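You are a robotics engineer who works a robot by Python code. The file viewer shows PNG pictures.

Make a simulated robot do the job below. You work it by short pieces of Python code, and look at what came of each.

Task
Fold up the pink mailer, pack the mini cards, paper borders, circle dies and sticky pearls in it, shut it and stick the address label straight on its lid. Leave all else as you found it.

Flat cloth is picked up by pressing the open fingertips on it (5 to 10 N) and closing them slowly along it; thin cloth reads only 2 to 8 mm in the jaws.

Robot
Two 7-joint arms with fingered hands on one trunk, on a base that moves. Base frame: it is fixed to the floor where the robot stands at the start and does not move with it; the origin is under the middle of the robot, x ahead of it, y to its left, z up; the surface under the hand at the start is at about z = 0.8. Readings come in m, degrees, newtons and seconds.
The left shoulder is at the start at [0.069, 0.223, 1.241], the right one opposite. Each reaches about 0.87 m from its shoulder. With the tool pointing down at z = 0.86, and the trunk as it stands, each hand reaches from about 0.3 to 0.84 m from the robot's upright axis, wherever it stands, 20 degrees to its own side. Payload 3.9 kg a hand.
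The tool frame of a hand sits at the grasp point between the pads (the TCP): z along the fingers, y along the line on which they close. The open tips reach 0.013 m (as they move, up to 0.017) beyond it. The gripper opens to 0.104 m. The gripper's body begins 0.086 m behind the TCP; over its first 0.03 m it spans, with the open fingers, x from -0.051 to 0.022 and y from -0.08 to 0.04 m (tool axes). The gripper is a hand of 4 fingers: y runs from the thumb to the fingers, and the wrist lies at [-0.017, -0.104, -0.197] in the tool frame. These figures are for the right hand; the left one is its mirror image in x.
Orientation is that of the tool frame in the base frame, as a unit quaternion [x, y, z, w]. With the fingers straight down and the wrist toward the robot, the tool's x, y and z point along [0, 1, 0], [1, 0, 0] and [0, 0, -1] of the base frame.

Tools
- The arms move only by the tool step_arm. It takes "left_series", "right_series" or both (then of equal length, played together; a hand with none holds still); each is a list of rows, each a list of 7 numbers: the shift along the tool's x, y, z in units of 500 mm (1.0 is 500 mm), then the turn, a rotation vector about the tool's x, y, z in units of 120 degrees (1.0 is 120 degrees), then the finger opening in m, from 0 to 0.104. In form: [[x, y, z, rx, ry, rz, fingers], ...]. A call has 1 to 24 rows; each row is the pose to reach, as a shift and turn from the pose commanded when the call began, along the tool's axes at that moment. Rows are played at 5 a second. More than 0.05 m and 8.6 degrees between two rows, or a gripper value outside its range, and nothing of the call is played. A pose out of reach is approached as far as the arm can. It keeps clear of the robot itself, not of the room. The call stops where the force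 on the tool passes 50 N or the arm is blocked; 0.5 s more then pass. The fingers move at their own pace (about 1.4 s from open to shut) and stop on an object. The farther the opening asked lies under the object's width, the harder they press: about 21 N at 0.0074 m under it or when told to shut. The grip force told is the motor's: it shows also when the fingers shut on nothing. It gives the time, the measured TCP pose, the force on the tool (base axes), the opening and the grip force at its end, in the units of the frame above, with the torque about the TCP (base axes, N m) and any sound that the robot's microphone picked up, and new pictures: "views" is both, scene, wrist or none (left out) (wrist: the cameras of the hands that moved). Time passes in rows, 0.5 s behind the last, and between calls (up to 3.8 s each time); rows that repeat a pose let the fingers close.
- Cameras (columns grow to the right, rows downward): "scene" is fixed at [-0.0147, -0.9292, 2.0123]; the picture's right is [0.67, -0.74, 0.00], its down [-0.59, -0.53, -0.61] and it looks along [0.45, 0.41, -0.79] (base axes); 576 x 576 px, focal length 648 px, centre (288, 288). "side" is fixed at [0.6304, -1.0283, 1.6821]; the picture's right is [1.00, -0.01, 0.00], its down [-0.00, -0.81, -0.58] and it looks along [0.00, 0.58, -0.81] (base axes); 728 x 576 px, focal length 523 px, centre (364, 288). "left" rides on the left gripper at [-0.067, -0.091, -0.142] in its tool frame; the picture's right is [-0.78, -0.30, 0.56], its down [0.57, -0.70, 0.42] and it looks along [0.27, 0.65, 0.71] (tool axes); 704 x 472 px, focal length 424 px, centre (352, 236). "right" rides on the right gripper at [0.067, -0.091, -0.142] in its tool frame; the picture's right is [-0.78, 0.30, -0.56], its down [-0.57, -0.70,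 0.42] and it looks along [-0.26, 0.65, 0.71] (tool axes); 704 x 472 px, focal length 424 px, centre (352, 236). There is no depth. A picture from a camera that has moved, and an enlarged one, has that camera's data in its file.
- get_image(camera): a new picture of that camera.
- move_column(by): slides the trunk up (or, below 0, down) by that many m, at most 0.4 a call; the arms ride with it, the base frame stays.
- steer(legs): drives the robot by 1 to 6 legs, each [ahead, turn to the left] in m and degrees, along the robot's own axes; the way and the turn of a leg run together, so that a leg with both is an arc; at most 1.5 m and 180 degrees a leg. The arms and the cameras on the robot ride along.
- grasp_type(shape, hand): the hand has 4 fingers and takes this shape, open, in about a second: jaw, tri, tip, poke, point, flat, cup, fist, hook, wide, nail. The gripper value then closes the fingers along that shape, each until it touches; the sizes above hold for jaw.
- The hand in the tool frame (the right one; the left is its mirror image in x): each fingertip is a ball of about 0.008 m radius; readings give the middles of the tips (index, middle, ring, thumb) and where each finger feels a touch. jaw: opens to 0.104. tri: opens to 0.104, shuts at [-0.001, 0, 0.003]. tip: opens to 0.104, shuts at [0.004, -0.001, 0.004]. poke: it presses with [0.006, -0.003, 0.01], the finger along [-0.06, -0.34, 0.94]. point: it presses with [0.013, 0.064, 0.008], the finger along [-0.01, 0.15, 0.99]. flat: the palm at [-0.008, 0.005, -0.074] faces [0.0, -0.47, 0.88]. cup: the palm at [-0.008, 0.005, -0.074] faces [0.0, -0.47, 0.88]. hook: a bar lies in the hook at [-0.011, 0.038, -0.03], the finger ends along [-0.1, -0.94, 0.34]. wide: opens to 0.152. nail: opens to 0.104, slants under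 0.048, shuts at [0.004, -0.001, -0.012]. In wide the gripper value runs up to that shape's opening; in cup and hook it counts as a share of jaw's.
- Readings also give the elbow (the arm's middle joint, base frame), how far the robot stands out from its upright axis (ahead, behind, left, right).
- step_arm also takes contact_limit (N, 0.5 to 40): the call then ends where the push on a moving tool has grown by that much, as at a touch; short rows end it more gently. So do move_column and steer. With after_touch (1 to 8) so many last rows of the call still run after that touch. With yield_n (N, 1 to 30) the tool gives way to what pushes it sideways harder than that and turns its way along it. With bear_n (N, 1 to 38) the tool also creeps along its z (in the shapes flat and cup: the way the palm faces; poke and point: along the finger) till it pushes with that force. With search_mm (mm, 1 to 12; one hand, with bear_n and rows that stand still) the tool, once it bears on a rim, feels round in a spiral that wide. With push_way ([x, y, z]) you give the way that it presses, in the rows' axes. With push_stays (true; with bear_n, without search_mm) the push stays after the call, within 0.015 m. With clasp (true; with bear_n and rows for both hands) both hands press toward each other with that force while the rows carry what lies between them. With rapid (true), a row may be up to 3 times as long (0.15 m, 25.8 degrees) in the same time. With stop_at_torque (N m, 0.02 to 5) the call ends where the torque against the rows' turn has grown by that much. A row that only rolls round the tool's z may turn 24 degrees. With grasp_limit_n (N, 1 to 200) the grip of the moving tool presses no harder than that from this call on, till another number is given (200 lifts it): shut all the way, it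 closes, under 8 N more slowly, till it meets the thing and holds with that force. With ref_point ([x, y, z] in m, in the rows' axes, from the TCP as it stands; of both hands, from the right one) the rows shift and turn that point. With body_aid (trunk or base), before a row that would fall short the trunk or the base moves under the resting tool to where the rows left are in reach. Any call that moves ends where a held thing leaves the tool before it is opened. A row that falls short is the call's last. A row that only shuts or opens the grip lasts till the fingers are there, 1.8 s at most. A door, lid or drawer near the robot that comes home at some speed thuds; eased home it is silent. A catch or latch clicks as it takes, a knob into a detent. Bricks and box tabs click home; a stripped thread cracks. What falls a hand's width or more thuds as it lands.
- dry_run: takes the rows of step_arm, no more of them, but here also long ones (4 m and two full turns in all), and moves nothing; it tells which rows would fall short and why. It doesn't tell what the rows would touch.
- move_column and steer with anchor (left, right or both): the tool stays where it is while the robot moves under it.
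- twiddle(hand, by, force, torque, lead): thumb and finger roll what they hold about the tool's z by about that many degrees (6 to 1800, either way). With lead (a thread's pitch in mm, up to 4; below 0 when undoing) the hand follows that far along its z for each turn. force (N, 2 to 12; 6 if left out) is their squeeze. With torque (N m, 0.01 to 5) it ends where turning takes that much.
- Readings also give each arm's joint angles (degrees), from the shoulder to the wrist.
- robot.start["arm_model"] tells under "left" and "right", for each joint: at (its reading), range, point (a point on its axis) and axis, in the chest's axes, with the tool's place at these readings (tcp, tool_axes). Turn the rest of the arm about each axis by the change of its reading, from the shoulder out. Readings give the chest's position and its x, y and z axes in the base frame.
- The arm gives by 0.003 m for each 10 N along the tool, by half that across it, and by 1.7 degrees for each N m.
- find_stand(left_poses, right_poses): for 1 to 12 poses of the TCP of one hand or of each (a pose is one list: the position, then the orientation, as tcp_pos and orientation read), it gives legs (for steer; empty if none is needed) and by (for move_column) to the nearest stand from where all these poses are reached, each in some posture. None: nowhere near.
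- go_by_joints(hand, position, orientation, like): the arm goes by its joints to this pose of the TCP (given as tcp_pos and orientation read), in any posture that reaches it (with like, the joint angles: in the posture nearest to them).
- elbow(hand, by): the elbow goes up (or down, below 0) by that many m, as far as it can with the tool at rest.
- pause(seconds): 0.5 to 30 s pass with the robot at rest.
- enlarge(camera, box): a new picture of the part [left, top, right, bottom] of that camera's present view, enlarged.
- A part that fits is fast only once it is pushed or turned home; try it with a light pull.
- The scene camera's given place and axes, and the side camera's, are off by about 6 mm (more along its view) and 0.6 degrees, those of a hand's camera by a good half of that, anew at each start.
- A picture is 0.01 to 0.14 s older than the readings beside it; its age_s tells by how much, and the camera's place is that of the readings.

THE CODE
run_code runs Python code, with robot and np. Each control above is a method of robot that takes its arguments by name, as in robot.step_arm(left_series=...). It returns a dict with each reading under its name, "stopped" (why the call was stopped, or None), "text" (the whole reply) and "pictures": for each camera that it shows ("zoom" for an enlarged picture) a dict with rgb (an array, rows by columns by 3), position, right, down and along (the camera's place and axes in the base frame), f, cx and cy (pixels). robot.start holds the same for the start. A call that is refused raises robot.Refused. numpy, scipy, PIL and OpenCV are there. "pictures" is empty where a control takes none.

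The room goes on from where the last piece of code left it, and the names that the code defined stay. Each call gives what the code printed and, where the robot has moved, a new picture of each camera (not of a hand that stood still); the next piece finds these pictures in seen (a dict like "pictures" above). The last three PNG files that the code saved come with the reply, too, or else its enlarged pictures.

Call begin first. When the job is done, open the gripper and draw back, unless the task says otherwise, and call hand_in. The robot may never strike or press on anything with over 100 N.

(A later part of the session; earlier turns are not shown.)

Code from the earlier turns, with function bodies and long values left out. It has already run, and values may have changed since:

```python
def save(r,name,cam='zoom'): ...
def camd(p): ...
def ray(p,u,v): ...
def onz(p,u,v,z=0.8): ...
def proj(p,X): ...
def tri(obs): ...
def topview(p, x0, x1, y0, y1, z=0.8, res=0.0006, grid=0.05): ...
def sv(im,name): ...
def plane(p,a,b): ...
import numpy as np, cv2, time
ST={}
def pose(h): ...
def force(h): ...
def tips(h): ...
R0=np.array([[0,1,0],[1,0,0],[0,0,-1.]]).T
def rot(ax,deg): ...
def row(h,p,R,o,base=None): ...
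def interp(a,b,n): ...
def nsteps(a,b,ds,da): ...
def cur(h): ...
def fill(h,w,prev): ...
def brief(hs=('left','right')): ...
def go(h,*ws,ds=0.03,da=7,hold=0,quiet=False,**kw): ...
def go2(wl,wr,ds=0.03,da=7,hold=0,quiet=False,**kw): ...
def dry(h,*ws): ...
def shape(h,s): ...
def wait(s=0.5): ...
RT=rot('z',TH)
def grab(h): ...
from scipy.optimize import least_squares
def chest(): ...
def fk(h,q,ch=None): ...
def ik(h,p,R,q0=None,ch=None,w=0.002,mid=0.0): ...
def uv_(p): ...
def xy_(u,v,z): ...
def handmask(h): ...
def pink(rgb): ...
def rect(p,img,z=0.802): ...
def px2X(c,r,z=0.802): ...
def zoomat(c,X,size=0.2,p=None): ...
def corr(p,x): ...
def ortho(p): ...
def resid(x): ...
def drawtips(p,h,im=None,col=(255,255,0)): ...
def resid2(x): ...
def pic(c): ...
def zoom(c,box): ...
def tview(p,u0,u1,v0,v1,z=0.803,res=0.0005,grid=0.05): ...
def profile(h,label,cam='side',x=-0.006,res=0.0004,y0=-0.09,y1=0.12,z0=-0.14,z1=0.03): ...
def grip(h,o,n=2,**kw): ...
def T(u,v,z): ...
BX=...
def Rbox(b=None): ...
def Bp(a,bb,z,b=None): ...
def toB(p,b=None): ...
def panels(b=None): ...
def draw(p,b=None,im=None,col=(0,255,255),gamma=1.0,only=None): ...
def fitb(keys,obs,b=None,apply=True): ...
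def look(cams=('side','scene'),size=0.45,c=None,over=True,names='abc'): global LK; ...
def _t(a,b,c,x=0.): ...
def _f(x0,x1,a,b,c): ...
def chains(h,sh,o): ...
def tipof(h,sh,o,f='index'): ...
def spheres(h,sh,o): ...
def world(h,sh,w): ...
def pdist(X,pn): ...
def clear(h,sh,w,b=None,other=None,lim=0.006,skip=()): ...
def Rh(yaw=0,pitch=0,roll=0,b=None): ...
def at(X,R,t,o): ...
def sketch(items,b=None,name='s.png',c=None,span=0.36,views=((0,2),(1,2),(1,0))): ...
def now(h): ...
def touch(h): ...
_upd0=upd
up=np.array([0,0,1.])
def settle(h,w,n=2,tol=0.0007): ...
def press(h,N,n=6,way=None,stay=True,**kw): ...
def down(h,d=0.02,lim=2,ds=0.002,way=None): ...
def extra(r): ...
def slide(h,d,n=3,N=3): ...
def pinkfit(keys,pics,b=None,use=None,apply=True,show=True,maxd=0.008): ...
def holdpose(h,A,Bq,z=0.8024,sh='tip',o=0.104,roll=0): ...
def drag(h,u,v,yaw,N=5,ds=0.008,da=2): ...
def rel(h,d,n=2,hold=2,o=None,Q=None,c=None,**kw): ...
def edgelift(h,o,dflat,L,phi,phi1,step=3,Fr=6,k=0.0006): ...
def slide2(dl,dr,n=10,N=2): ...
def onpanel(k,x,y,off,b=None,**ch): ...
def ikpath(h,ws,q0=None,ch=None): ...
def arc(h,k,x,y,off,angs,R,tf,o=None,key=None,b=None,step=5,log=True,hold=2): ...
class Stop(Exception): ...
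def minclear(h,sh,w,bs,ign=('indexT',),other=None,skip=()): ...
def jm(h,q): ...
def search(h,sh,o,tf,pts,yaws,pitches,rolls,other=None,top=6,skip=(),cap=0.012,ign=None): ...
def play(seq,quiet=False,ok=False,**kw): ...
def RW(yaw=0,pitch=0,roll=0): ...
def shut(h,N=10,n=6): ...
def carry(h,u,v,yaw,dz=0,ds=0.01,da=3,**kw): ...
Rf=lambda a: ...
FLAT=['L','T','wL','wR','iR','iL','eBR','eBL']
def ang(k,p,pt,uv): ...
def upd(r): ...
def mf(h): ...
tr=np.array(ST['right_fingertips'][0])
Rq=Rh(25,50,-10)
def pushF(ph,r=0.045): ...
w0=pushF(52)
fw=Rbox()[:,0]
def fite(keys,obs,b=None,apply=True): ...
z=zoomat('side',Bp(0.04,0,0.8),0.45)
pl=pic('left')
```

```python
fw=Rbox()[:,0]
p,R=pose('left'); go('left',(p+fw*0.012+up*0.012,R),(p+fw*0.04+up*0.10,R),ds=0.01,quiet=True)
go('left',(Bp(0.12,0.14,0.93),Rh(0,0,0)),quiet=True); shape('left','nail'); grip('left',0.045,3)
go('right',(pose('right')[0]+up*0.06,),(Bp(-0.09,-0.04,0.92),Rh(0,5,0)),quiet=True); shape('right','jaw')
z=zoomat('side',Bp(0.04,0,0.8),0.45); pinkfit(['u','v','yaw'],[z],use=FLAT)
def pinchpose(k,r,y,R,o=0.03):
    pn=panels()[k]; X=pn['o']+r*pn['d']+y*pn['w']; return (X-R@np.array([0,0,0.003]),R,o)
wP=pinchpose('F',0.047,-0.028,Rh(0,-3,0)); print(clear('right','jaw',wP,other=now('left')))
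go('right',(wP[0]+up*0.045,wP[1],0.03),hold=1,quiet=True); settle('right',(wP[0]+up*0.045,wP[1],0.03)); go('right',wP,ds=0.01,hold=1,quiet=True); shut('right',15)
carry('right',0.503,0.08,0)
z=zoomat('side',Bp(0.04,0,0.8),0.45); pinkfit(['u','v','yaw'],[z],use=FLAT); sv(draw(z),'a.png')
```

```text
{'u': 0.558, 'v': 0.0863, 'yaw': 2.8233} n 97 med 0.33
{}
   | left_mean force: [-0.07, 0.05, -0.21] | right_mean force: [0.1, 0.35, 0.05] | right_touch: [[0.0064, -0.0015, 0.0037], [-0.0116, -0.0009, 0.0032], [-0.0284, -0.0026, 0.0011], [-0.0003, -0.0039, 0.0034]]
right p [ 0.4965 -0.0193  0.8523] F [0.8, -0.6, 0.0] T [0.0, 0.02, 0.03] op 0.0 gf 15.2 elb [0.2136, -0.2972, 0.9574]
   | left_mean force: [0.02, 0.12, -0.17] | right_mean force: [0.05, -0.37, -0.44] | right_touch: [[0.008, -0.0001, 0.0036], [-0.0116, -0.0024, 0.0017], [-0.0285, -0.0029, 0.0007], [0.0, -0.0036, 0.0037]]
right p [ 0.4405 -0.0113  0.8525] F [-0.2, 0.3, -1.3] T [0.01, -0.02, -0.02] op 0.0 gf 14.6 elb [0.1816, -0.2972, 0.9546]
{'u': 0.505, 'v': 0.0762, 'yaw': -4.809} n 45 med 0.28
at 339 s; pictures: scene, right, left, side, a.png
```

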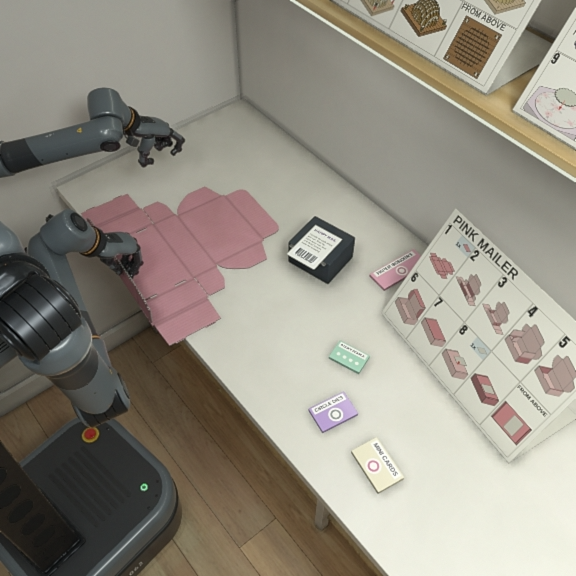

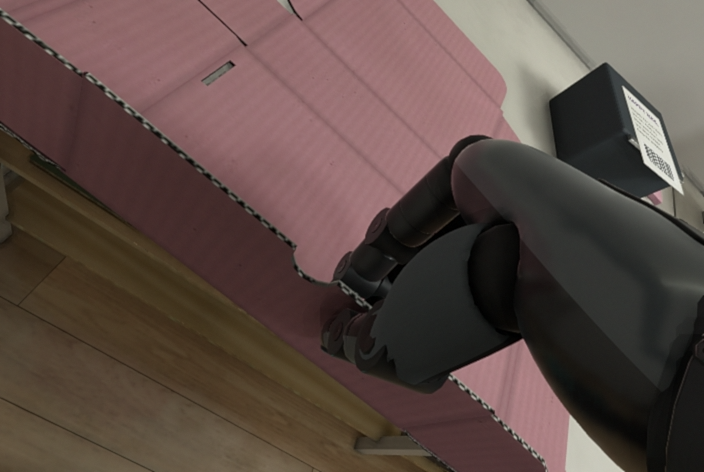

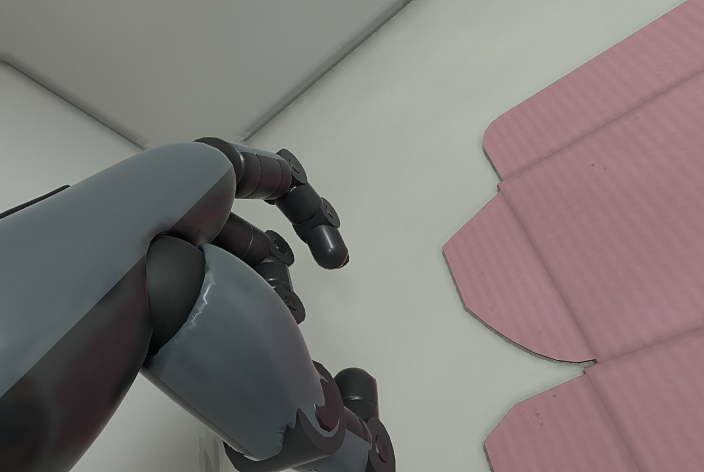

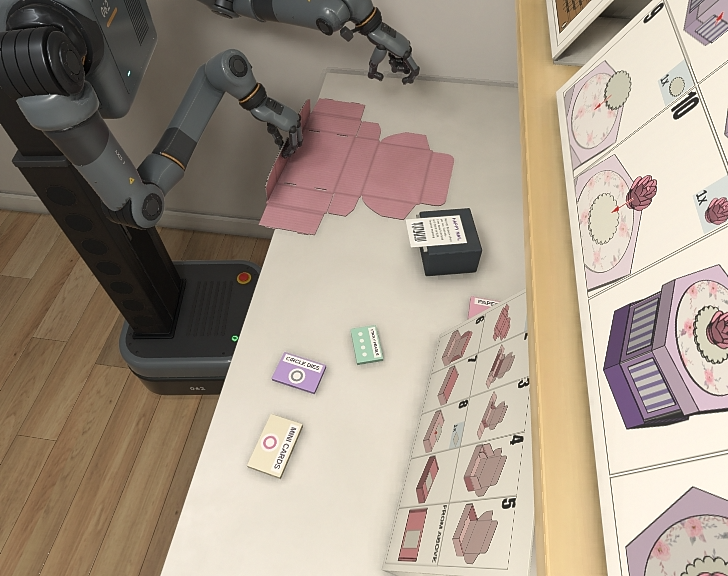

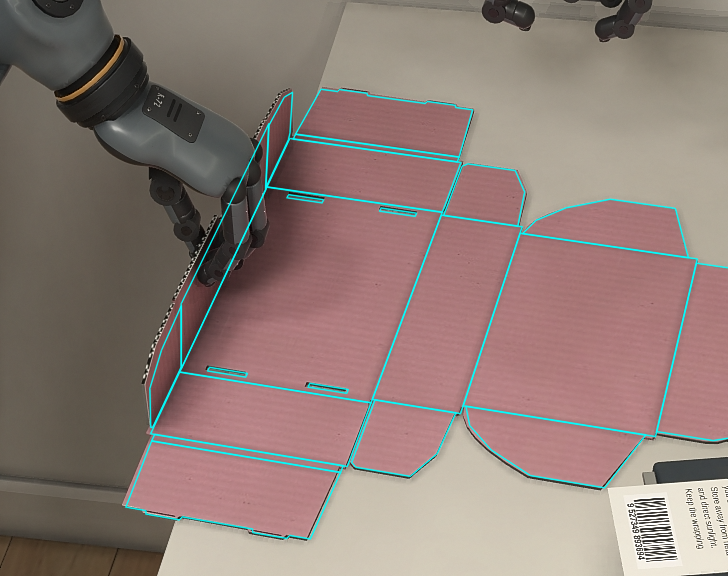

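```python
carry('right',0.503,0.08,0)
z=zoomat('side',Bp(0.04,0,0.8),0.45); pinkfit(['u','v','yaw'],[z],use=FLAT); B0=dict(BX); P0=pose('right')
fw=Rbox()[:,0]
# tilt about the table edge
piv=T(0.458,BX['v'],0.8); Q=rot(RT[:,1],-11)
rel('right',np.zeros(3),n=5,Q=Q,c=piv); print(mf('right'),pose('right')[0]-P0[0])
def tilted(b,deg,pu=0.458):
    b=dict(b); d=b['u']-pu; b['ry']=-deg; b['u']=pu+d*np.cos(np.radians(deg)); b['z']=0.8012+d*np.sin(np.radians(deg)); return b
BX.update(tilted(B0,9)); z=zoomat('side',Bp(0.08,0,0.8),0.5); pl=pic('left')
pinkfit(['u','v','yaw','z','ry','B'],[z,pl],use=FLAT,maxd=0.015); sv(draw(z),'a.png'); sv(draw(pl),'b.png'); print(toB(panels()['wL']['P']))
```

```text
| left_mean force: [0.28, -0.1, 0.2] | right_mean force: [-0.39, -0.15, -0.01] | right_touch: [[0.0073, 0.0008, 0.0037], [-0.009, -0.0016, 0.0015], [-0.0294, -0.0039, 0.001], [-0.0008, -0.0037, 0.0024]]
right p [ 0.4413 -0.0148  0.8515] F [-0.5, -0.5, -0.4] T [0.03, -0.04, -0.04] op 0.0 gf 15.1 elb [0.1857, -0.3102, 0.9591]
{'u': 0.5057, 'v': 0.0748, 'yaw': -3.8803} n 94 med 0.28
[ 0.43 -0.53  2.82] [-0.0108  0.003  -0.0016]
{'u': 0.503, 'v': 0.0759, 'yaw': -3.4348, 'z': 0.8069, 'ry': -5.2835, 'B': -1.5096} n 104 med 0.32
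[[0.1385 0.097  0.8179]
 [0.1455 0.115  0.8184]
 [0.1655 0.135  0.8197]
 [0.1974 0.153  0.8218]
 [0.2493 0.153  0.8252]
 [0.2683 0.097  0.8265]]
at 342 s; pictures: scene, right, side, a.png, b.png
```

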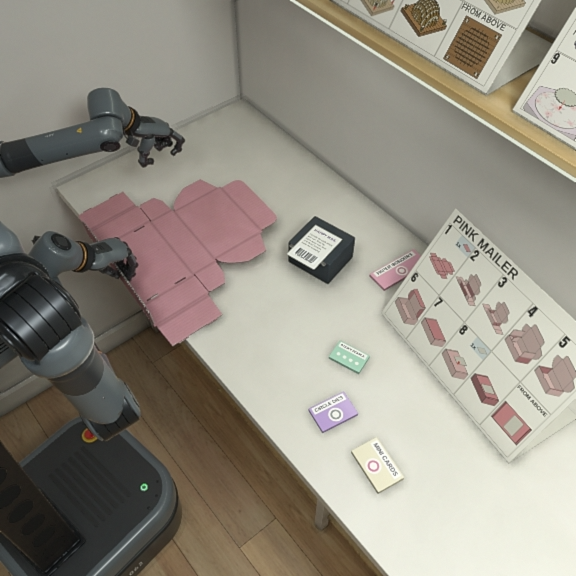

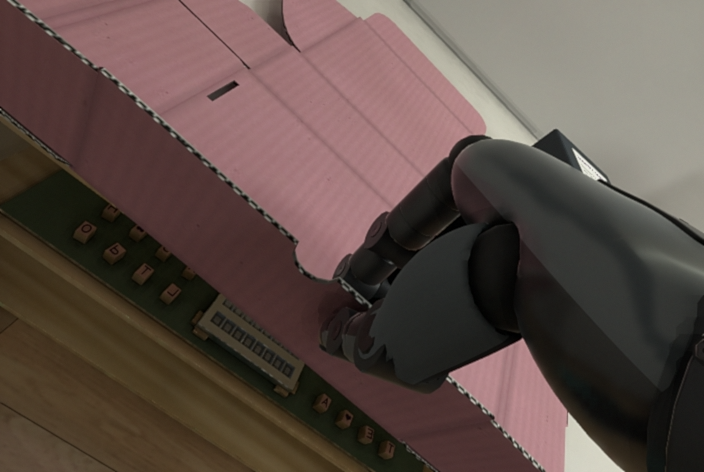

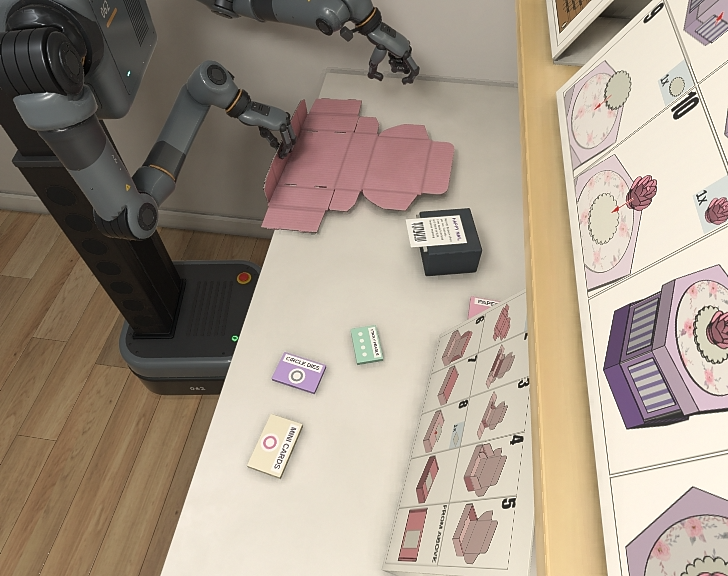

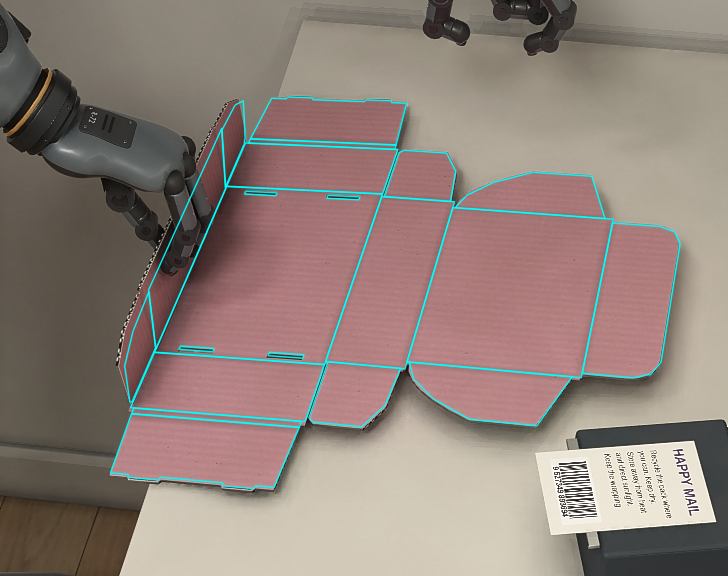

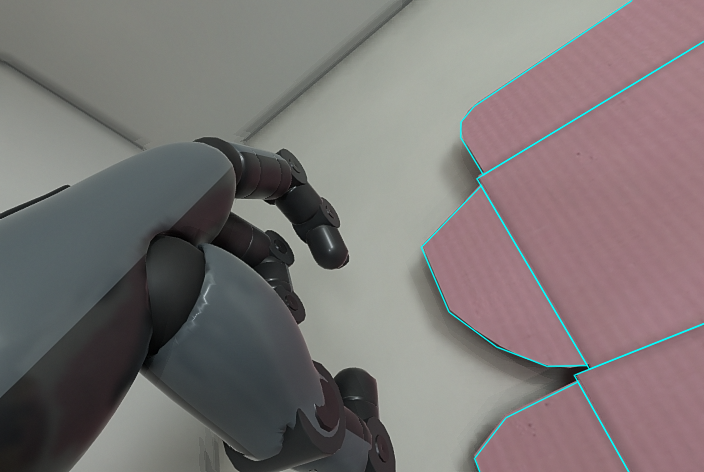

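```python
rel('right',-up*0.0025,n=2); print(mf('right'))
BX.update(tilted(B0,8)); BX['yaw']=-3.4; z=zoomat('side',Bp(0.08,0,0.8),0.5); pl=pic('left')
pinkfit(['u','v','yaw','z','ry','B'],[z,pl],use=FLAT,maxd=0.015); sv(draw(z),'a.png'); print(toB(panels()['wL']['P'])[4:])
ti=tipof('left','nail',0.045)
def hookpose(b,pitch,yaw=0,off=-0.0095,l=0.110,e=0.022):
    pn=panels(b)['wL']; return at(pn['o']+e*pn['d']+l*pn['w']+off*pn['n'],Rh(yaw,pitch,0,b=b),ti,0.045)
w=hookpose(BX,-22,off=-0.016); print(clear('left','nail',w),ikpath('left',[w]))
flat=dict(B0); flat.update(yaw=BX['yaw'],u=BX['u'],v=BX['v'])
PL=[]
for B,L,pt in ((8,3,-20),(25,12,-5),(50,12,15),(75,12,30),(92,12,40),(106,12,45)):
    b=dict(flat); b.update(B=B,L=L); w=hookpose(b,pt); PL.append((b,w)); print(B,clear('left','nail',w,b),ikpath('left',[w]))
for sh in ('point','poke'):
    print(sh); search('right',sh,0,'index',[(Bp(0.025,0.0,0.8104,flat),PL[-1][0])],range(0,76,15),range(-20,31,10),(-15,0,15),other=[('left','nail',PL[-1][1]),('left','nail',PL[-2][1])],cap=0.008,top=4)
```

```text
[ 0.64 -1.24  4.97]
{'u': 0.5015, 'v': 0.0759, 'yaw': -3.7423, 'z': 0.8124, 'ry': -9.9042, 'B': -1.5396} n 79 med 0.23
[[0.247  0.153  0.8507]
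 [0.2658 0.097  0.8534]]
{'wL': ('middle2', -9.2)} [(array([ 50.,  22., -41.,  56.,  43., -73.,  18.]), np.float64(0.0), np.float64(0.0), array([0.36, 0.25, 1.09]))]
8 {'wL': ('middle1', -5.0)} [(array([ 48.,  22., -41.,  57.,  42., -70.,  19.]), np.float64(0.0), np.float64(0.0), array([0.35, 0.26, 1.08]))]
25 {'wL': ('middle1', -4.1)} [(array([ 35.,  34., -38.,  88.,  33., -67.,  29.]), np.float64(0.0), np.float64(0.0), array([0.28, 0.32, 1.06]))]
50 {'wL': ('middle2', -4.3)} [(array([ 15.,  40., -32., 111.,  14., -55.,  37.]), np.float64(0.0), np.float64(0.0), array([0.19, 0.35, 1.03]))]
75 {'wL': ('middle2', -4.3)} [(array([ -7.,  36., -24., 125.,  -4., -40.,  36.]), np.float64(0.0), np.float64(0.0), array([0.08, 0.32, 1.  ]))]
92 {'wL': ('middle2', -3.7)} [(array([-24.,  25., -19., 129., -11., -23.,  27.]), np.float64(0.0), np.float64(0.0), array([-0.  ,  0.25,  0.99]))]
106 {'wL': ('middle2', -2.4)} [(array([-35.,  19., -17., 130.,  -9., -10.,  18.]), np.float64(0.0), np.float64(0.0), array([-0.05,  0.21,  1.  ]))]
point
(0, -10, 15) clear 9.4 ('F', 'thumb1') [  3.  10. -58. 109. -14. -81.  77.] [ 0.22 -0.3   0.95]
(30, 0, 0) clear 5.5 ('L', 'ring1') [ 11.  22. -65. 112. -11. -74.  56.] [ 0.27 -0.35  0.97]
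(45, 10, 0) clear 4.2 ('L', 'ring1') [ 15.  37. -70. 114. -13. -51.  58.] [ 0.29 -0.41  1.  ]
(30, 0, 15) clear 3.8 ('L', 'ring1') [  8.  29. -61. 115.  -1. -59.  60.] [ 0.26 -0.38  0.98]
poke
(15, 30, 0) clear 1.8 ('F', 'thumb1') [ 14.  18. -74.  92. -51. -70.  94.] [ 0.28 -0.32  0.97]
(30, 30, -15) clear 0.4 ('L', 'ring1') [ 19.  23. -78.  95. -48. -64.  78.] [ 0.3  -0.34  0.98]
(0, 20, 15) clear -0.6 ('L', 'middle1') [  8.  12. -67.  93. -46. -72. 102.] [ 0.24 -0.3   0.96]
(0, 30, 0) clear -0.4 ('F', 'thumb1') [ 13.   7. -72.  84. -54. -83.  97.] [ 0.26 -0.27  0.96]
at 343 s; pictures: scene, side, a.png
```

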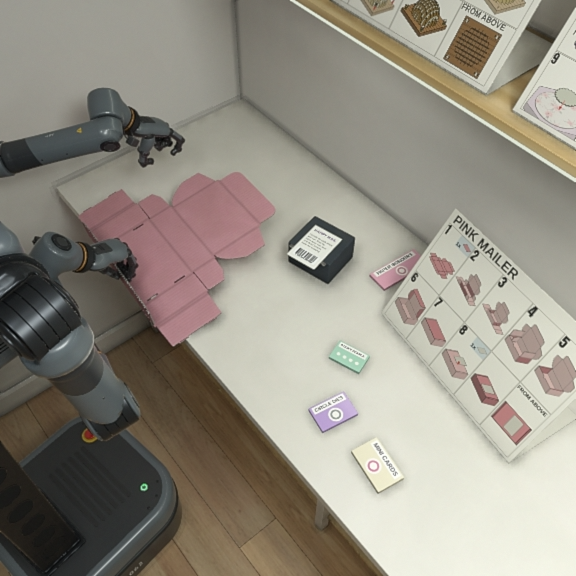

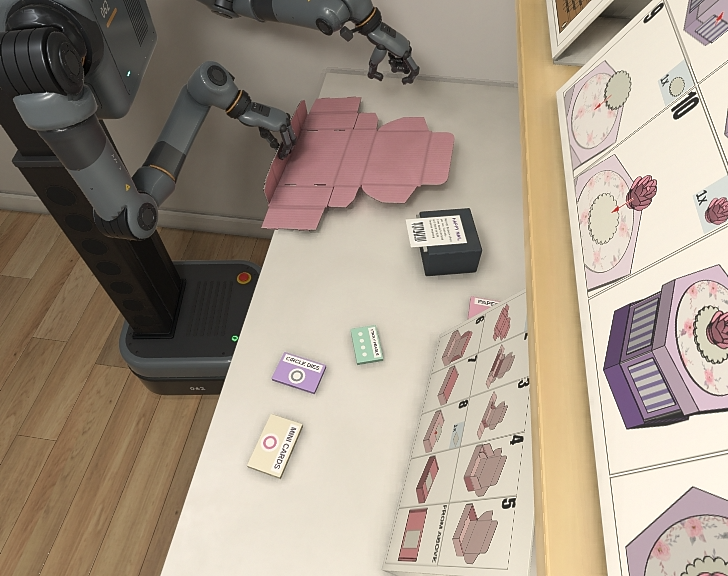

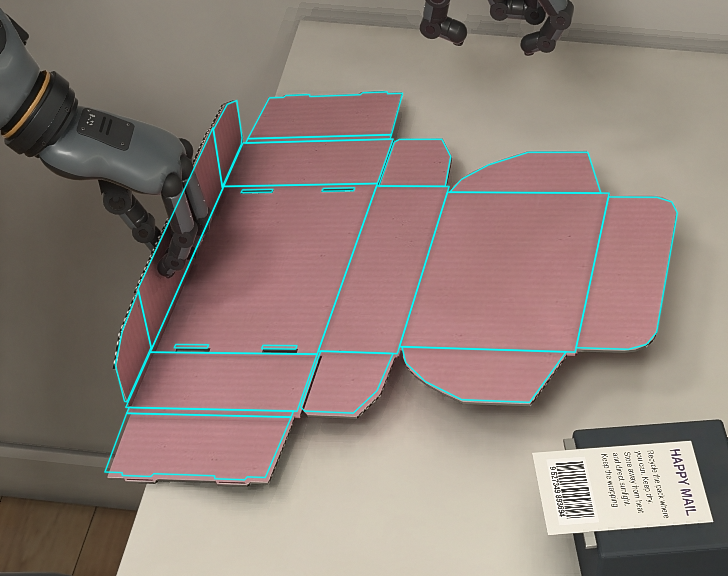

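```python
def hookpose(b,ang,ypr,off=-0.0095,l=0.108,e=0.028):
    pn=panels(b)['wL']; R=rot(Rbox(flat)[:,1],-ang)@Rh(*ypr,b=flat); return at(pn['o']+e*pn['d']+l*pn['w']+off*pn['n'],R,ti,0.045)
res=[]
b=dict(flat); b.update(B=8,L=3,wL=3)
for y in range(-30,61,15):
    for p in (-35,-25,-15):
        for r in (-15,0,15,30,45):
            w=hookpose(b,11,(y,p,r)); c=minclear('left','nail',w,[b]); res.append((c,(y,p,r),w))
res.sort(key=lambda a:-a[0][0])
for c,a,w in res[:25]:
    q,e1,e2,pp=ik('left',w[0],w[1],mid=0.15); print(a,round(c[0]*1000,1),c[1:],np.round(q),round(e1,4),np.round(uv_(pp[3]),2))
```

```text
(15, -35, 45) 2.8 ('wL', 'index2') [  76.   -2. -124.   21.   87.  -77.   54.] 0.0148 [0.4  0.11 1.15]
(30, -35, 45) 2.8 ('wL', 'index2') [  77.    0. -116.   21.   88.  -83.   62.] 0.0326 [0.4  0.12 1.15]
(45, -35, 45) 2.1 ('wL', 'index2') [  77.    3. -108.   21.   89.  -88.   71.] 0.0481 [0.41 0.13 1.16]
(0, -35, 45) 2.0 ('wL', 'index2') [ 64.   2. -77.  26.  29. -80.  43.] 0.0001 [0.39 0.14 1.11]
(60, -35, 45) 1.2 ('wL', 'index2') [ 77.   5. -98.  21.  89. -92.  81.] 0.0605 [0.41 0.14 1.17]
(0, -35, 30) 1.2 ('wL', 'middle1') [ 56.  13. -58.  45.  23. -81.  35.] 0.0 [0.38 0.2  1.09]
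(30, -25, 45) 0.9 ('wL', 'index2') [  76.   -2. -124.   21.   87.  -79.   65.] 0.0155 [0.4  0.11 1.14]
(15, -35, 30) 0.8 ('wL', 'middle1') [ 63.   7. -61.  30.  34. -81.  45.] 0.0001 [0.39 0.16 1.12]
(60, -35, 30) 0.7 ('wL', 'middle1') [ 76.   7. -94.  21.  89. -83.  79.] 0.0259 [0.41 0.15 1.16]
(30, -35, 30) 0.7 ('wL', 'middle1') [  76.    4. -106.   21.   87.  -75.   57.] 0.0067 [0.41 0.14 1.16]
(45, -35, 30) 0.7 ('wL', 'middle1') [  76.    6. -101.   21.   89.  -79.   68.] 0.0174 [0.41 0.14 1.16]
(15, -25, 45) 0.5 ('wL', 'index2') [ 64.   1. -78.  25.  29. -81.  54.] 0.0001 [0.39 0.13 1.11]
(30, -25, 30) 0.4 ('wL', 'index2') [ 59.   8. -57.  37.  24. -84.  59.] 0.0 [0.38 0.17 1.1 ]
(-15, -35, 30) 0.4 ('wL', 'index2') [ 52.  18. -59.  56.  19. -77.  26.] 0.0 [0.36 0.23 1.08]
(45, -25, 45) 0.3 ('wL', 'index2') [  77.   -0. -116.   21.   89.  -84.   73.] 0.0338 [0.4  0.12 1.15]
(15, -25, 30) 0.2 ('wL', 'index2') [ 52.  14. -56.  50.  17. -82.  50.] 0.0 [0.36 0.21 1.08]
(45, -25, 30) -0.3 ('wL', 'index2') [  75.    3. -105.   21.   82.  -76.   72.] 0.0026 [0.41 0.13 1.15]
(-15, -35, 15) -0.6 ('wL', 'middle1') [ 52.  21. -51.  56.  33. -73.  15.] 0.0 [0.36 0.24 1.09]
(0, -25, 45) -0.9 ('wL', 'index2') [ 52.  11. -65.  47.   6. -82.  45.] 0.0 [0.36 0.19 1.08]
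(60, -25, 45) -0.9 ('wL', 'index2') [  77.    2. -107.   21.   89.  -89.   82.] 0.0497 [0.41 0.13 1.16]
(0, -25, 30) -1.1 ('wL', 'index2') [ 48.  19. -57.  60.  13. -77.  39.] 0.0 [0.35 0.24 1.07]
(30, -15, 45) -1.1 ('wL', 'index2') [  70.   -2. -109.   21.   60.  -79.   68.] 0.0006 [0.39 0.11 1.12]
(0, -25, 15) -1.3 ('wL', 'middle1') [ 45.  24. -49.  66.  24. -71.  32.] 0.0 [0.33 0.26 1.07]
(45, -15, 45) -1.4 ('wL', 'index2') [  76.   -3. -125.   21.   88.  -81.   76.] 0.0206 [0.4  0.11 1.14]
(15, -25, 15) -1.5 ('wL', 'middle1') [ 46.  21. -47.  62.  23. -76.  45.] 0.0 [0.34 0.25 1.07]
at 343 s; pictures: none, as the robot has not moved
```

```python
def thumbpose(b,ang,ypr,o,off=-0.0095,l=0.085,e=0.043,sh='nail'):
    pn=panels(b)['wL']; R=rot(Rbox(flat)[:,1],-ang)@Rh(*ypr,b=flat); return at(pn['o']+e*pn['d']+l*pn['w']+off*pn['n'],R,tipof('left',sh,o,'thumb'),o)
def bs(B,L=12,wL=6):
    b=dict(flat); b.update(B=B,L=L,wL=wL); return b
for B,L in ((8,3),(50,12),(80,12),(106,12)):
    b=bs(B,L); res=[]
    for ang in np.unique(np.round(np.linspace(0.2,1,5)*(B+L))):
        for y in range(-105,-14,15):
            for p in (20,35,50):
                w=thumbpose(b,ang,(y,p,0),0.045); c=minclear('left','nail',w,[b],ign=('thumbT',)); res.append((c,(ang,y,p),w))
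    out=[]
    for c,a,w in res:
        if c[0]<0.004: continue
        q,e1,e2,pp=ik('left',w[0],w[1],mid=0.15)
        if e1<0.001 and e2<1: out.append((min(jm('left',q),40)-max(0,uv_(pp[3])[1]-0.33)*500,a,c,q,uv_(pp[3]),uv_(pp[5])))
    out.sort(key=lambda a:-a[0]); print('B',B,len(out))
    for s_,a,c,q,e,wr in out[:7]: print('  ',a,round(c[0]*1000,1),c[1:],np.round(q),np.round(e,2),np.round(wr,2))
```

```text
B 8 0
B 50 3
   (np.float64(50.0), -105, 35) 6.0 ('wL', 'thumb2') [ 59.  55. -88.  57. -11.  74.   7.] [0.31 0.38 1.17] [0.63 0.36 1.04]
   (np.float64(37.0), -105, 35) 5.6 ('wL', 'ring2') [  40.   28.   -8.   62.   99. -102. -123.] [0.31 0.3  1.07] [0.66 0.36 1.05]
   (np.float64(62.0), -105, 35) 5.5 ('wL', 'thumb2') [ 49.  56. -75.  62. -18.  69.  -2.] [0.29 0.39 1.15] [0.61 0.37 1.03]
B 80 1
   (np.float64(74.0), -105, 35) 4.9 ('WALL', 'wrist') [ 32.  71. -62.  87. -20.  60. -13.] [0.2  0.43 1.16] [0.52 0.37 1.04]
B 106 0
at 343 s; pictures: none, as the robot has not moved
```

```python
tp_=tipof('right','point',0)
def rodpose(b,R,off=-0.0095,l=0.08,e=0.030):
    pn=panels(b)['wR']; return at(pn['o']+e*pn['d']+l*pn['w']+off*pn['n'],R,tp_,0.104)
fl2=dict(flat); fl2.update(v=0.10,yaw=0)
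def bs(B,L=12,wR=6,base=None):
    b=dict(base or fl2); b.update(B=B,L=L,wR=wR); return b
for B,L in ((12,3),(40,12),(75,12),(106,12)):
    b=bs(B,L); out=[]
    for y in range(45,121,15):
        for p in (45,60,75):
            for r in (-60,-30,0,30,60):
                R=RT@rot('z',y)@rot('y',-p)@R0; ax=R@np.array([0,.35,.94]); R=rot(ax,r)@R
                w=rodpose(b,R); c=minclear('right','point',w,[b])
                if c[0]>-0.003: out.append((c,(y,p,r),w))
    out.sort(key=lambda a:-a[0][0]); print('B',B,len(out)); n=0
    for c,a,w in out[:30]:
        q,e1,e2,pp=ik('right',w[0],w[1],mid=0.15)
        if e1<0.001 and e2<1 and n<7: n+=1; print('  ',a,round(c[0]*1000,1),c[1:],np.round(q),np.round(uv_(pp[3]),2),np.round(uv_(pp[5]),2))
```

```text
B 12 0
B 40 7
   (105, 60, 60) 4.8 ('wR', 'index2') [ 39.  35. -71.  42.  -1.  71. 106.] [ 0.4  -0.37  1.06] [ 0.68 -0.29  0.87]
   (90, 60, 60) 2.0 ('wR', 'index2') [ 24.  42. -58.  67.  -1.  48. 101.] [ 0.34 -0.42  1.04] [ 0.62 -0.28  0.87]
   (105, 45, 60) 1.9 ('wR', 'index2') [ 22.  14.   3.  74.  86. -83. -27.] [ 0.34 -0.31  0.99] [ 0.68 -0.28  0.94]
   (105, 45, 30) -1.2 ('wR', 'index2') [ 47.  34. -75.  34.  -7.  75.  81.] [ 0.43 -0.35  1.08] [ 0.73 -0.28  0.92]
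   (120, 45, 60) -1.4 ('DISP', 'palm') [ 42.  13.   8.  44.  82. -98. -42.] [ 0.42 -0.28  1.05] [ 0.75 -0.27  0.94]
   (90, 45, 60) -2.2 ('wR', 'index2') [  9.  13.  -1.  92.  81. -67. -17.] [ 0.27 -0.33  0.97] [ 0.62 -0.28  0.94]
   (75, 60, 60) -2.9 ('wR', 'index2') [ 10.  38. -46.  82.  -0.  29.  92.] [ 0.28 -0.42  1.01] [ 0.55 -0.25  0.87]
B 75 33
   (120, 60, 60) 10.4 ('wR', 'index3') [ 40.  44. -73.  58.  -7.  76. 110.] [ 0.4  -0.41  1.08] [ 0.67 -0.28  0.92]
   (120, 45, 60) 9.6 ('wR', 'thumbT') [ 19.  13.   3.  85.  89. -98. -23.] [ 0.32 -0.32  0.99] [ 0.67 -0.27  0.98]
   (120, 45, 30) 8.9 ('wR', 'index2') [ 47.  43. -75.  52. -15.  79.  85.] [ 0.43 -0.39  1.1 ] [ 0.71 -0.26  0.96]
   (105, 60, 30) 7.5 ('wR', 'index2') [ 31.  42. -62.  61.  -8.  71.  80.] [ 0.37 -0.41  1.05] [ 0.65 -0.28  0.89]
   (105, 45, 30) 6.4 ('wR', 'index2') [ 35.  53. -66.  74. -14.  58.  86.] [ 0.38 -0.45  1.1 ] [ 0.65 -0.28  0.96]
   (120, 45, 0) 6.2 ('wR', 'index2') [ 55.  31. -83.  31. -11.  95.  55.] [ 0.45 -0.32  1.11] [ 0.75 -0.24  0.96]
   (105, 60, 60) 6.1 ('wR', 'thumbT') [ 27.  52. -64.  78.  -5.  55. 107.] [ 0.35 -0.45  1.07] [ 0.61 -0.29  0.92]
B 106 47
   (120, 45, 60) 11.1 ('wR', 'index3') [  8.  35. -16. 102. 108. -77. -22.] [ 0.28 -0.42  1.01] [ 0.6  -0.27  0.98]
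   (120, 60, 60) 10.9 ('wR', 'index3') [ 30.  53. -71.  79. -10.  66. 107.] [ 0.36 -0.46  1.09] [ 0.6  -0.28  0.91]
   (120, 45, 30) 10.8 ('wR', 'index3') [ 38.  54. -72.  76. -18.  67.  84.] [ 0.39 -0.45  1.11] [ 0.64 -0.26  0.96]
   (120, 60, 30) 10.7 ('wR', 'index3') [ 33.  43. -69.  63. -12.  80.  80.] [ 0.38 -0.41  1.06] [ 0.63 -0.26  0.89]
   (120, 45, 0) 10.1 ('wR', 'index3') [ 43.  46. -73.  64. -21.  80.  58.] [ 0.41 -0.41  1.1 ] [ 0.68 -0.24  0.96]
   (120, 60, 0) 10.1 ('wR', 'index3') [ 40.  35. -72.  49. -13.  92.  52.] [ 0.4  -0.36  1.06] [ 0.68 -0.23  0.89]
   (120, 45, -30) 9.4 ('wR', 'index3') [ 50.  41. -75.  57. -24.  88.  32.] [ 0.43 -0.38  1.11] [ 0.71 -0.21  0.98]
at 343 s; pictures: none, as the robot has not moved
```

```python
def contactpose(h,sh,o,R,b,k,x,y,tf,allow):
    """tip behind panel k at (x,y); offset chosen so the allowed spheres just touch"""
    pn=panels(b)[k]; t=tipof(h,sh,o,tf); S,N=spheres(h,sh,o); m=np.array([n in allow for n in N])
    for off in np.arange(-0.04,-0.005,0.001):
        w=at(pn['o']+x*pn['d']+y*pn['w']+off*pn['n'],R,t,o); X=w[0]+S[m,:3]@R.T; d=pdist(X,pn)-S[m,3]
        if d.min()<0.0005: return w,off,np.array(N)[m][d.argmin()]
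    return w,off,None
AL=tuple(f+s for f in('index','middle','ring') for s in '23T')
def bs(B,L=12,wL=5):
    b=dict(flat); b.update(B=B,L=L,wL=wL); return b
for sh,o in (('hook',0.104),('jaw',0.07)):
  for B,L in ((14,3),(45,12),(106,12)):
    b=bs(B,L); out=[]
    for fr in (1.0,0.75):
      for y in (30,50,70,90):
        for p in ((-10,-25) if sh=='hook' else (-35,-50)):
            R=rot(Rbox(flat)[:,1],-(B+L)*fr)@Rh(y,p,0,b=flat); w,off,nm=contactpose('left',sh,o,R,b,'wL',0.036,0.088,'middle',AL)
            c=minclear('left',sh,w,[b],ign=AL); q,e1,e2,pp=ik('left',w[0],w[1],mid=0.15)
            if e1<0.002 and e2<1 and c[0]>0.002: out.append((jm('left',q),(fr,y,p),round(off,3),nm,round(c[0]*1000),c[1:],np.round(q),np.round(uv_(pp[3]),2)))
    out.sort(key=lambda a:-a[0]); print(sh,'B',B,len(out))
    for a in out[:6]: print('   ',*a[1:])
```

```text
hook B 14 2
    (1.0, 90, -25) -0.021 ring2 7 ('wL', 'ring1') [ 38.  12. -29.  67.  12. -82. 112.] [0.32 0.22 1.03]
    (0.75, 90, -25) -0.022 ring2 6 ('wL', 'index1') [ 42.  12. -31.  62.  16. -84. 111.] [0.33 0.21 1.04]
hook B 45 3
    (0.75, 70, -25) -0.021 ringT 4 ('wL', 'index1') [ 11.  14. -24. 104.  -9. -67.  94.] [0.19 0.23 0.97]
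    (0.75, 90, -25) -0.025 ring2 5 ('wL', 'index1') [ 13.   9. -22. 101. -10. -71. 110.] [0.2  0.21 0.97]
    (1.0, 90, -25) -0.021 ring2 7 ('wL', 'index1') [  3.   2. -19. 102. -21. -51. 110.] [0.16 0.17 0.95]
hook B 106 3
    (0.75, 50, -25) -0.023 ringT 4 ('wL', 'middle1') [-35.   3. -19. 122.  25.   8.  20.] [-0.03  0.13  0.99]
    (0.75, 70, -25) -0.025 ringT 3 ('wL', 'middle1') [-37.  -5. -19. 125.  27.   1.  32.] [-0.03  0.09  0.99]
    (0.75, 90, -25) -0.029 ring2 5 ('wL', 'middle1') [-38. -12. -18. 127.  21.  -7.  53.] [-0.01  0.06  1.  ]
jaw B 14 2
    (1.0, 90, -50) -0.025 index2 3 ('wL', 'index1') [ 37.  19. -19.  69.  40. -80.  96.] [0.31 0.26 1.04]
    (0.75, 90, -50) -0.025 ring2 3 ('wL', 'index1') [ 42.  19. -21.  63.  43. -82.  96.] [0.33 0.25 1.06]
jaw B 45 4
    (0.75, 90, -50) -0.028 ring2 6 ('wL', 'ring1') [ 13.  17.  -9. 106.  30. -71.  91.] [0.2  0.25 0.98]
    (0.75, 50, -50) -0.018 index2 3 ('wL', 'index1') [ 20.  31. -20. 106.  37. -75.  66.] [0.22 0.31 1.01]
    (0.75, 70, -50) -0.021 ring2 3 ('wL', 'index1') [ 16.  25. -14. 106.  34. -73.  79.] [0.21 0.29 0.99]
    (1.0, 90, -50) -0.025 index2 3 ('wL', 'index1') [  4.  12.  -7. 109.  30. -55.  81.] [0.15 0.23 0.96]
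jaw B 106 7
    (1.0, 90, -50) -0.025 index2 3 ('wL', 'index1') [-14.  42. -37.  99.  33.  54.  77.] [0.04 0.33 1.02]
    (0.75, 50, -35) -0.023 ring2 6 ('wL', 'ring1') [-37.  12. -18. 128.  21.  -0.  32.] [-0.05  0.18  1.  ]
    (0.75, 70, -35) -0.031 ring2 4 ('wL', 'ring1') [-36.  10. -16. 129.  28.  -4.  43.] [-0.04  0.17  0.99]
    (0.75, 90, -50) -0.031 ring2 6 ('wL', 'ring1') [-32.   8.   2. 130.  82. -33.  21.] [-0.02  0.17  0.98]
    (0.75, 70, -50) -0.023 ring2 11 ('wL', 'ring1') [-32.  37. -15. 131.  42.  -3.  53.] [-0.04  0.3   1.03]
    (0.75, 50, -50) -0.018 ring3 11 ('wL', 'ring1') [-34.  32. -14. 132.  28. -10.  43.] [-0.05  0.28  1.03]
at 343 s; pictures: none, as the robot has not moved
```

```python
rel('right',-up*0.0015-fw*0.002,n=2); print(mf('right'))
BX.update(tilted(B0,12)); BX['yaw']=-3.6; z=zoomat('side',Bp(0.08,0,0.8),0.5); pl=pic('left')
pinkfit(['u','v','yaw','z','ry','B'],[z,pl],use=FLAT,maxd=0.015); print(toB(panels()['wL']['P'])[3:])
def lidpose(b,rho,y0=90,p0=-50,l=0.088,e=0.034):
    R=rot(Rbox(flat)[:,1],-rho)@Rh(y0,p0,0,b=flat); return contactpose('left','jaw',0.07,R,b,'wL',e,l,'middle',AL)[0]
wIn=lidpose(BX,-BX['ry']); pn=panels()['wL']; wIn=(wIn[0]-pn['n']*0.008,wIn[1],0.07); wOut=(wIn[0]+pn['d']*0.045,wIn[1],0.07); wUp=(wOut[0]+up*0.06-fw*0.02,wIn[1],0.07)
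for w in (wUp,wOut,wIn): print(clear('left','jaw',w,lim=0.02,other=now('right')),ikpath('left',[w]))
shape('left','jaw')
dry('left',wUp,wOut,wIn);
```

```text
[ 0.85 -0.85  3.77]
{'u': 0.5004, 'v': 0.076, 'yaw': -3.8477, 'z': 0.8158, 'ry': -13.1088, 'B': -1.528} n 78 med 0.2
[[0.1936 0.153  0.8574]
 [0.2445 0.153  0.8679]
 [0.2631 0.097  0.8717]]
{} [(array([ 40.,  28., -19.,  75.,  49., -90.,  98.]), np.float64(0.0), np.float64(0.0), array([0.32, 0.29, 1.07]))]
{'wL': ('thumbT', 19.3), 'table': ('ringT', 14.3)} [(array([ 43.,  22., -19.,  59.,  46., -81.,  92.]), np.float64(0.0), np.float64(0.0), array([0.33, 0.27, 1.07]))]
{'L': ('thumbT', 19.3), 'wL': ('index1', 4.3), 'table': ('ringT', 14.3)} [(array([ 41.,  19., -21.,  64.,  42., -82.,  97.]), np.float64(0.0), np.float64(0.0), array([0.33, 0.25, 1.05]))]
   | right_touch: [[0.0079, 0.0, 0.0056], [-0.0096, -0.0018, 0.0036], [-0.0288, -0.0054, -0.0007], [0.0, -0.0044, 0.0024]]
dry left every row is in reach
left fingertips at the last pose, as now bent (base frame): [[0.782, 0.086, 0.821], [0.76, 0.09, 0.815], [0.737, 0.096, 0.813], [0.735, 0.021, 0.907]]
at 344 s; pictures: scene, left, side, 440_zoom.png
```

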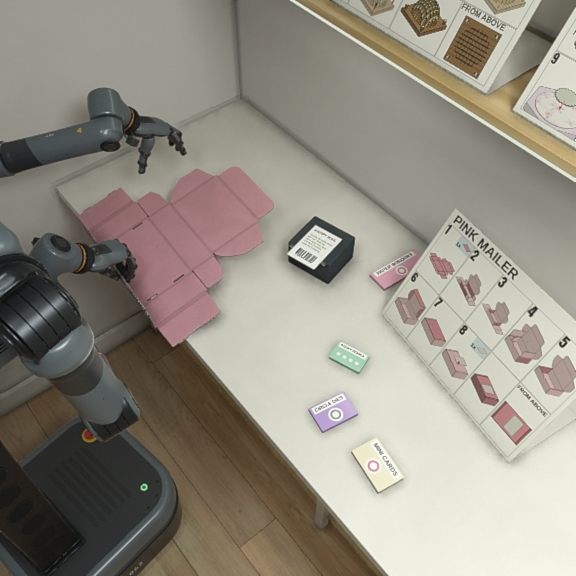

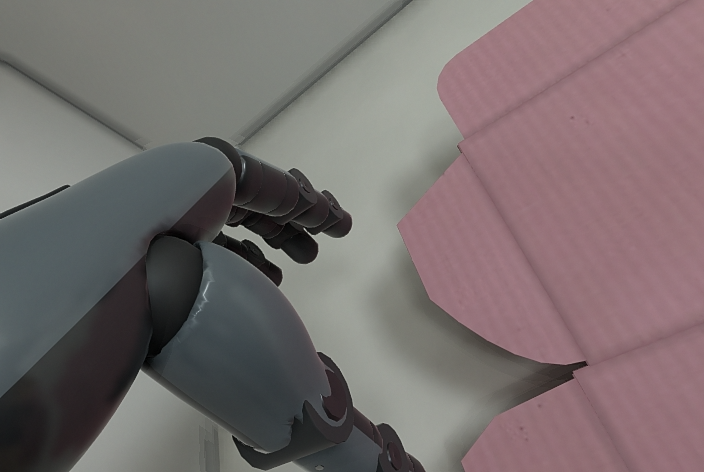

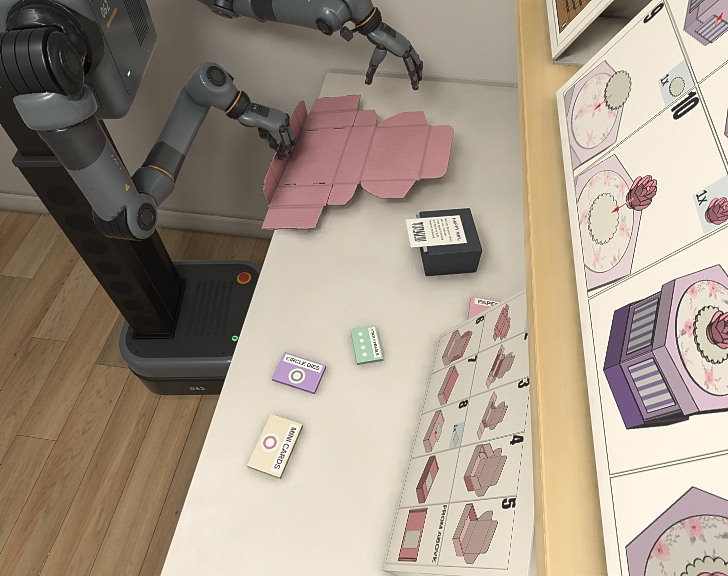

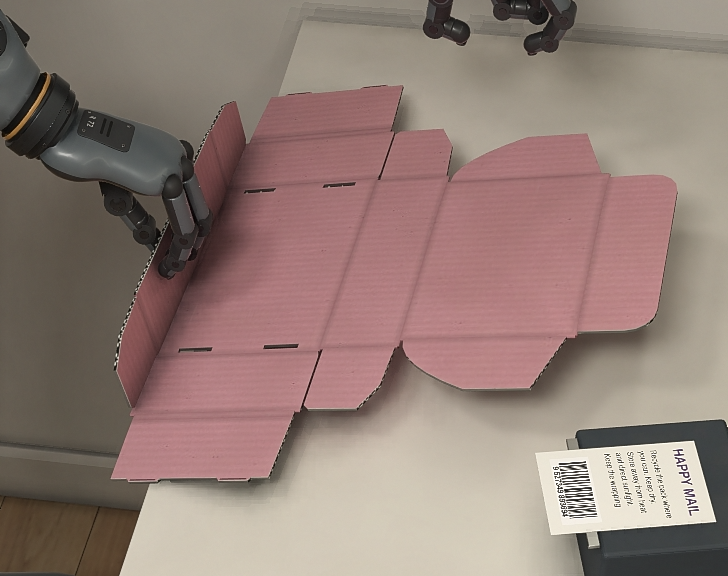

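```python
def gochk(h,*ws,sh=None,lim=0.003,skip=(),b=None,show=True):
    """clearance along the straight path"""
    prev=cur(h); sh=sh or ST[h+'_shape']; oh='left' if h=='right' else 'right'; worst=(1,)
    for w in ws:
        w=fill(h,w,prev)
        for x in interp(prev,w,nsteps(prev,w,0.012,8)):
            c=minclear(h,sh,x,[b or BX],ign=(),other=[now(oh)],skip=skip); worst=min(worst,c)
        prev=w
    if show: print('path clearance',h,round(worst[0]*1000,1),worst[1:])
    if worst[0]<lim: raise Stop('path too close')
def safe(h,*ws,lim=0.003,skip=(),**kw):
    gochk(h,*ws,lim=lim,skip=skip); kw.setdefault('quiet',True); return go(h,*ws,**kw)
safe('left',wUp,wOut,hold=1); print(uv_(ST['left_elbow']),ST['left_joint angles'])
safe('left',wIn,ds=0.01,hold=2,lim=0.001); brief(['left'])
sv(draw(pic('left')),'a.png'); sv(draw(zoomat('side',Bp(0.1,0.05,0.85),0.45)),'b.png')
```

```text
path clearance left 14.0 ('wL', 'middleT')
[0.3336 0.2499 1.0608] [42.8, 18.4, -13.5, 58.4, 40.2, -83.6, 89.1]
path clearance left 4.3 ('wL', 'index1')
left p [0.7529 0.056  0.8603] F [-0.5, 0.5, -0.5] T [0.0, 0.0, 0.02] op 0.0697 gf 0.1 elb [0.3601, 0.1872, 1.0459]
at 350 s; pictures: scene, left, side, a.png, b.png
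```

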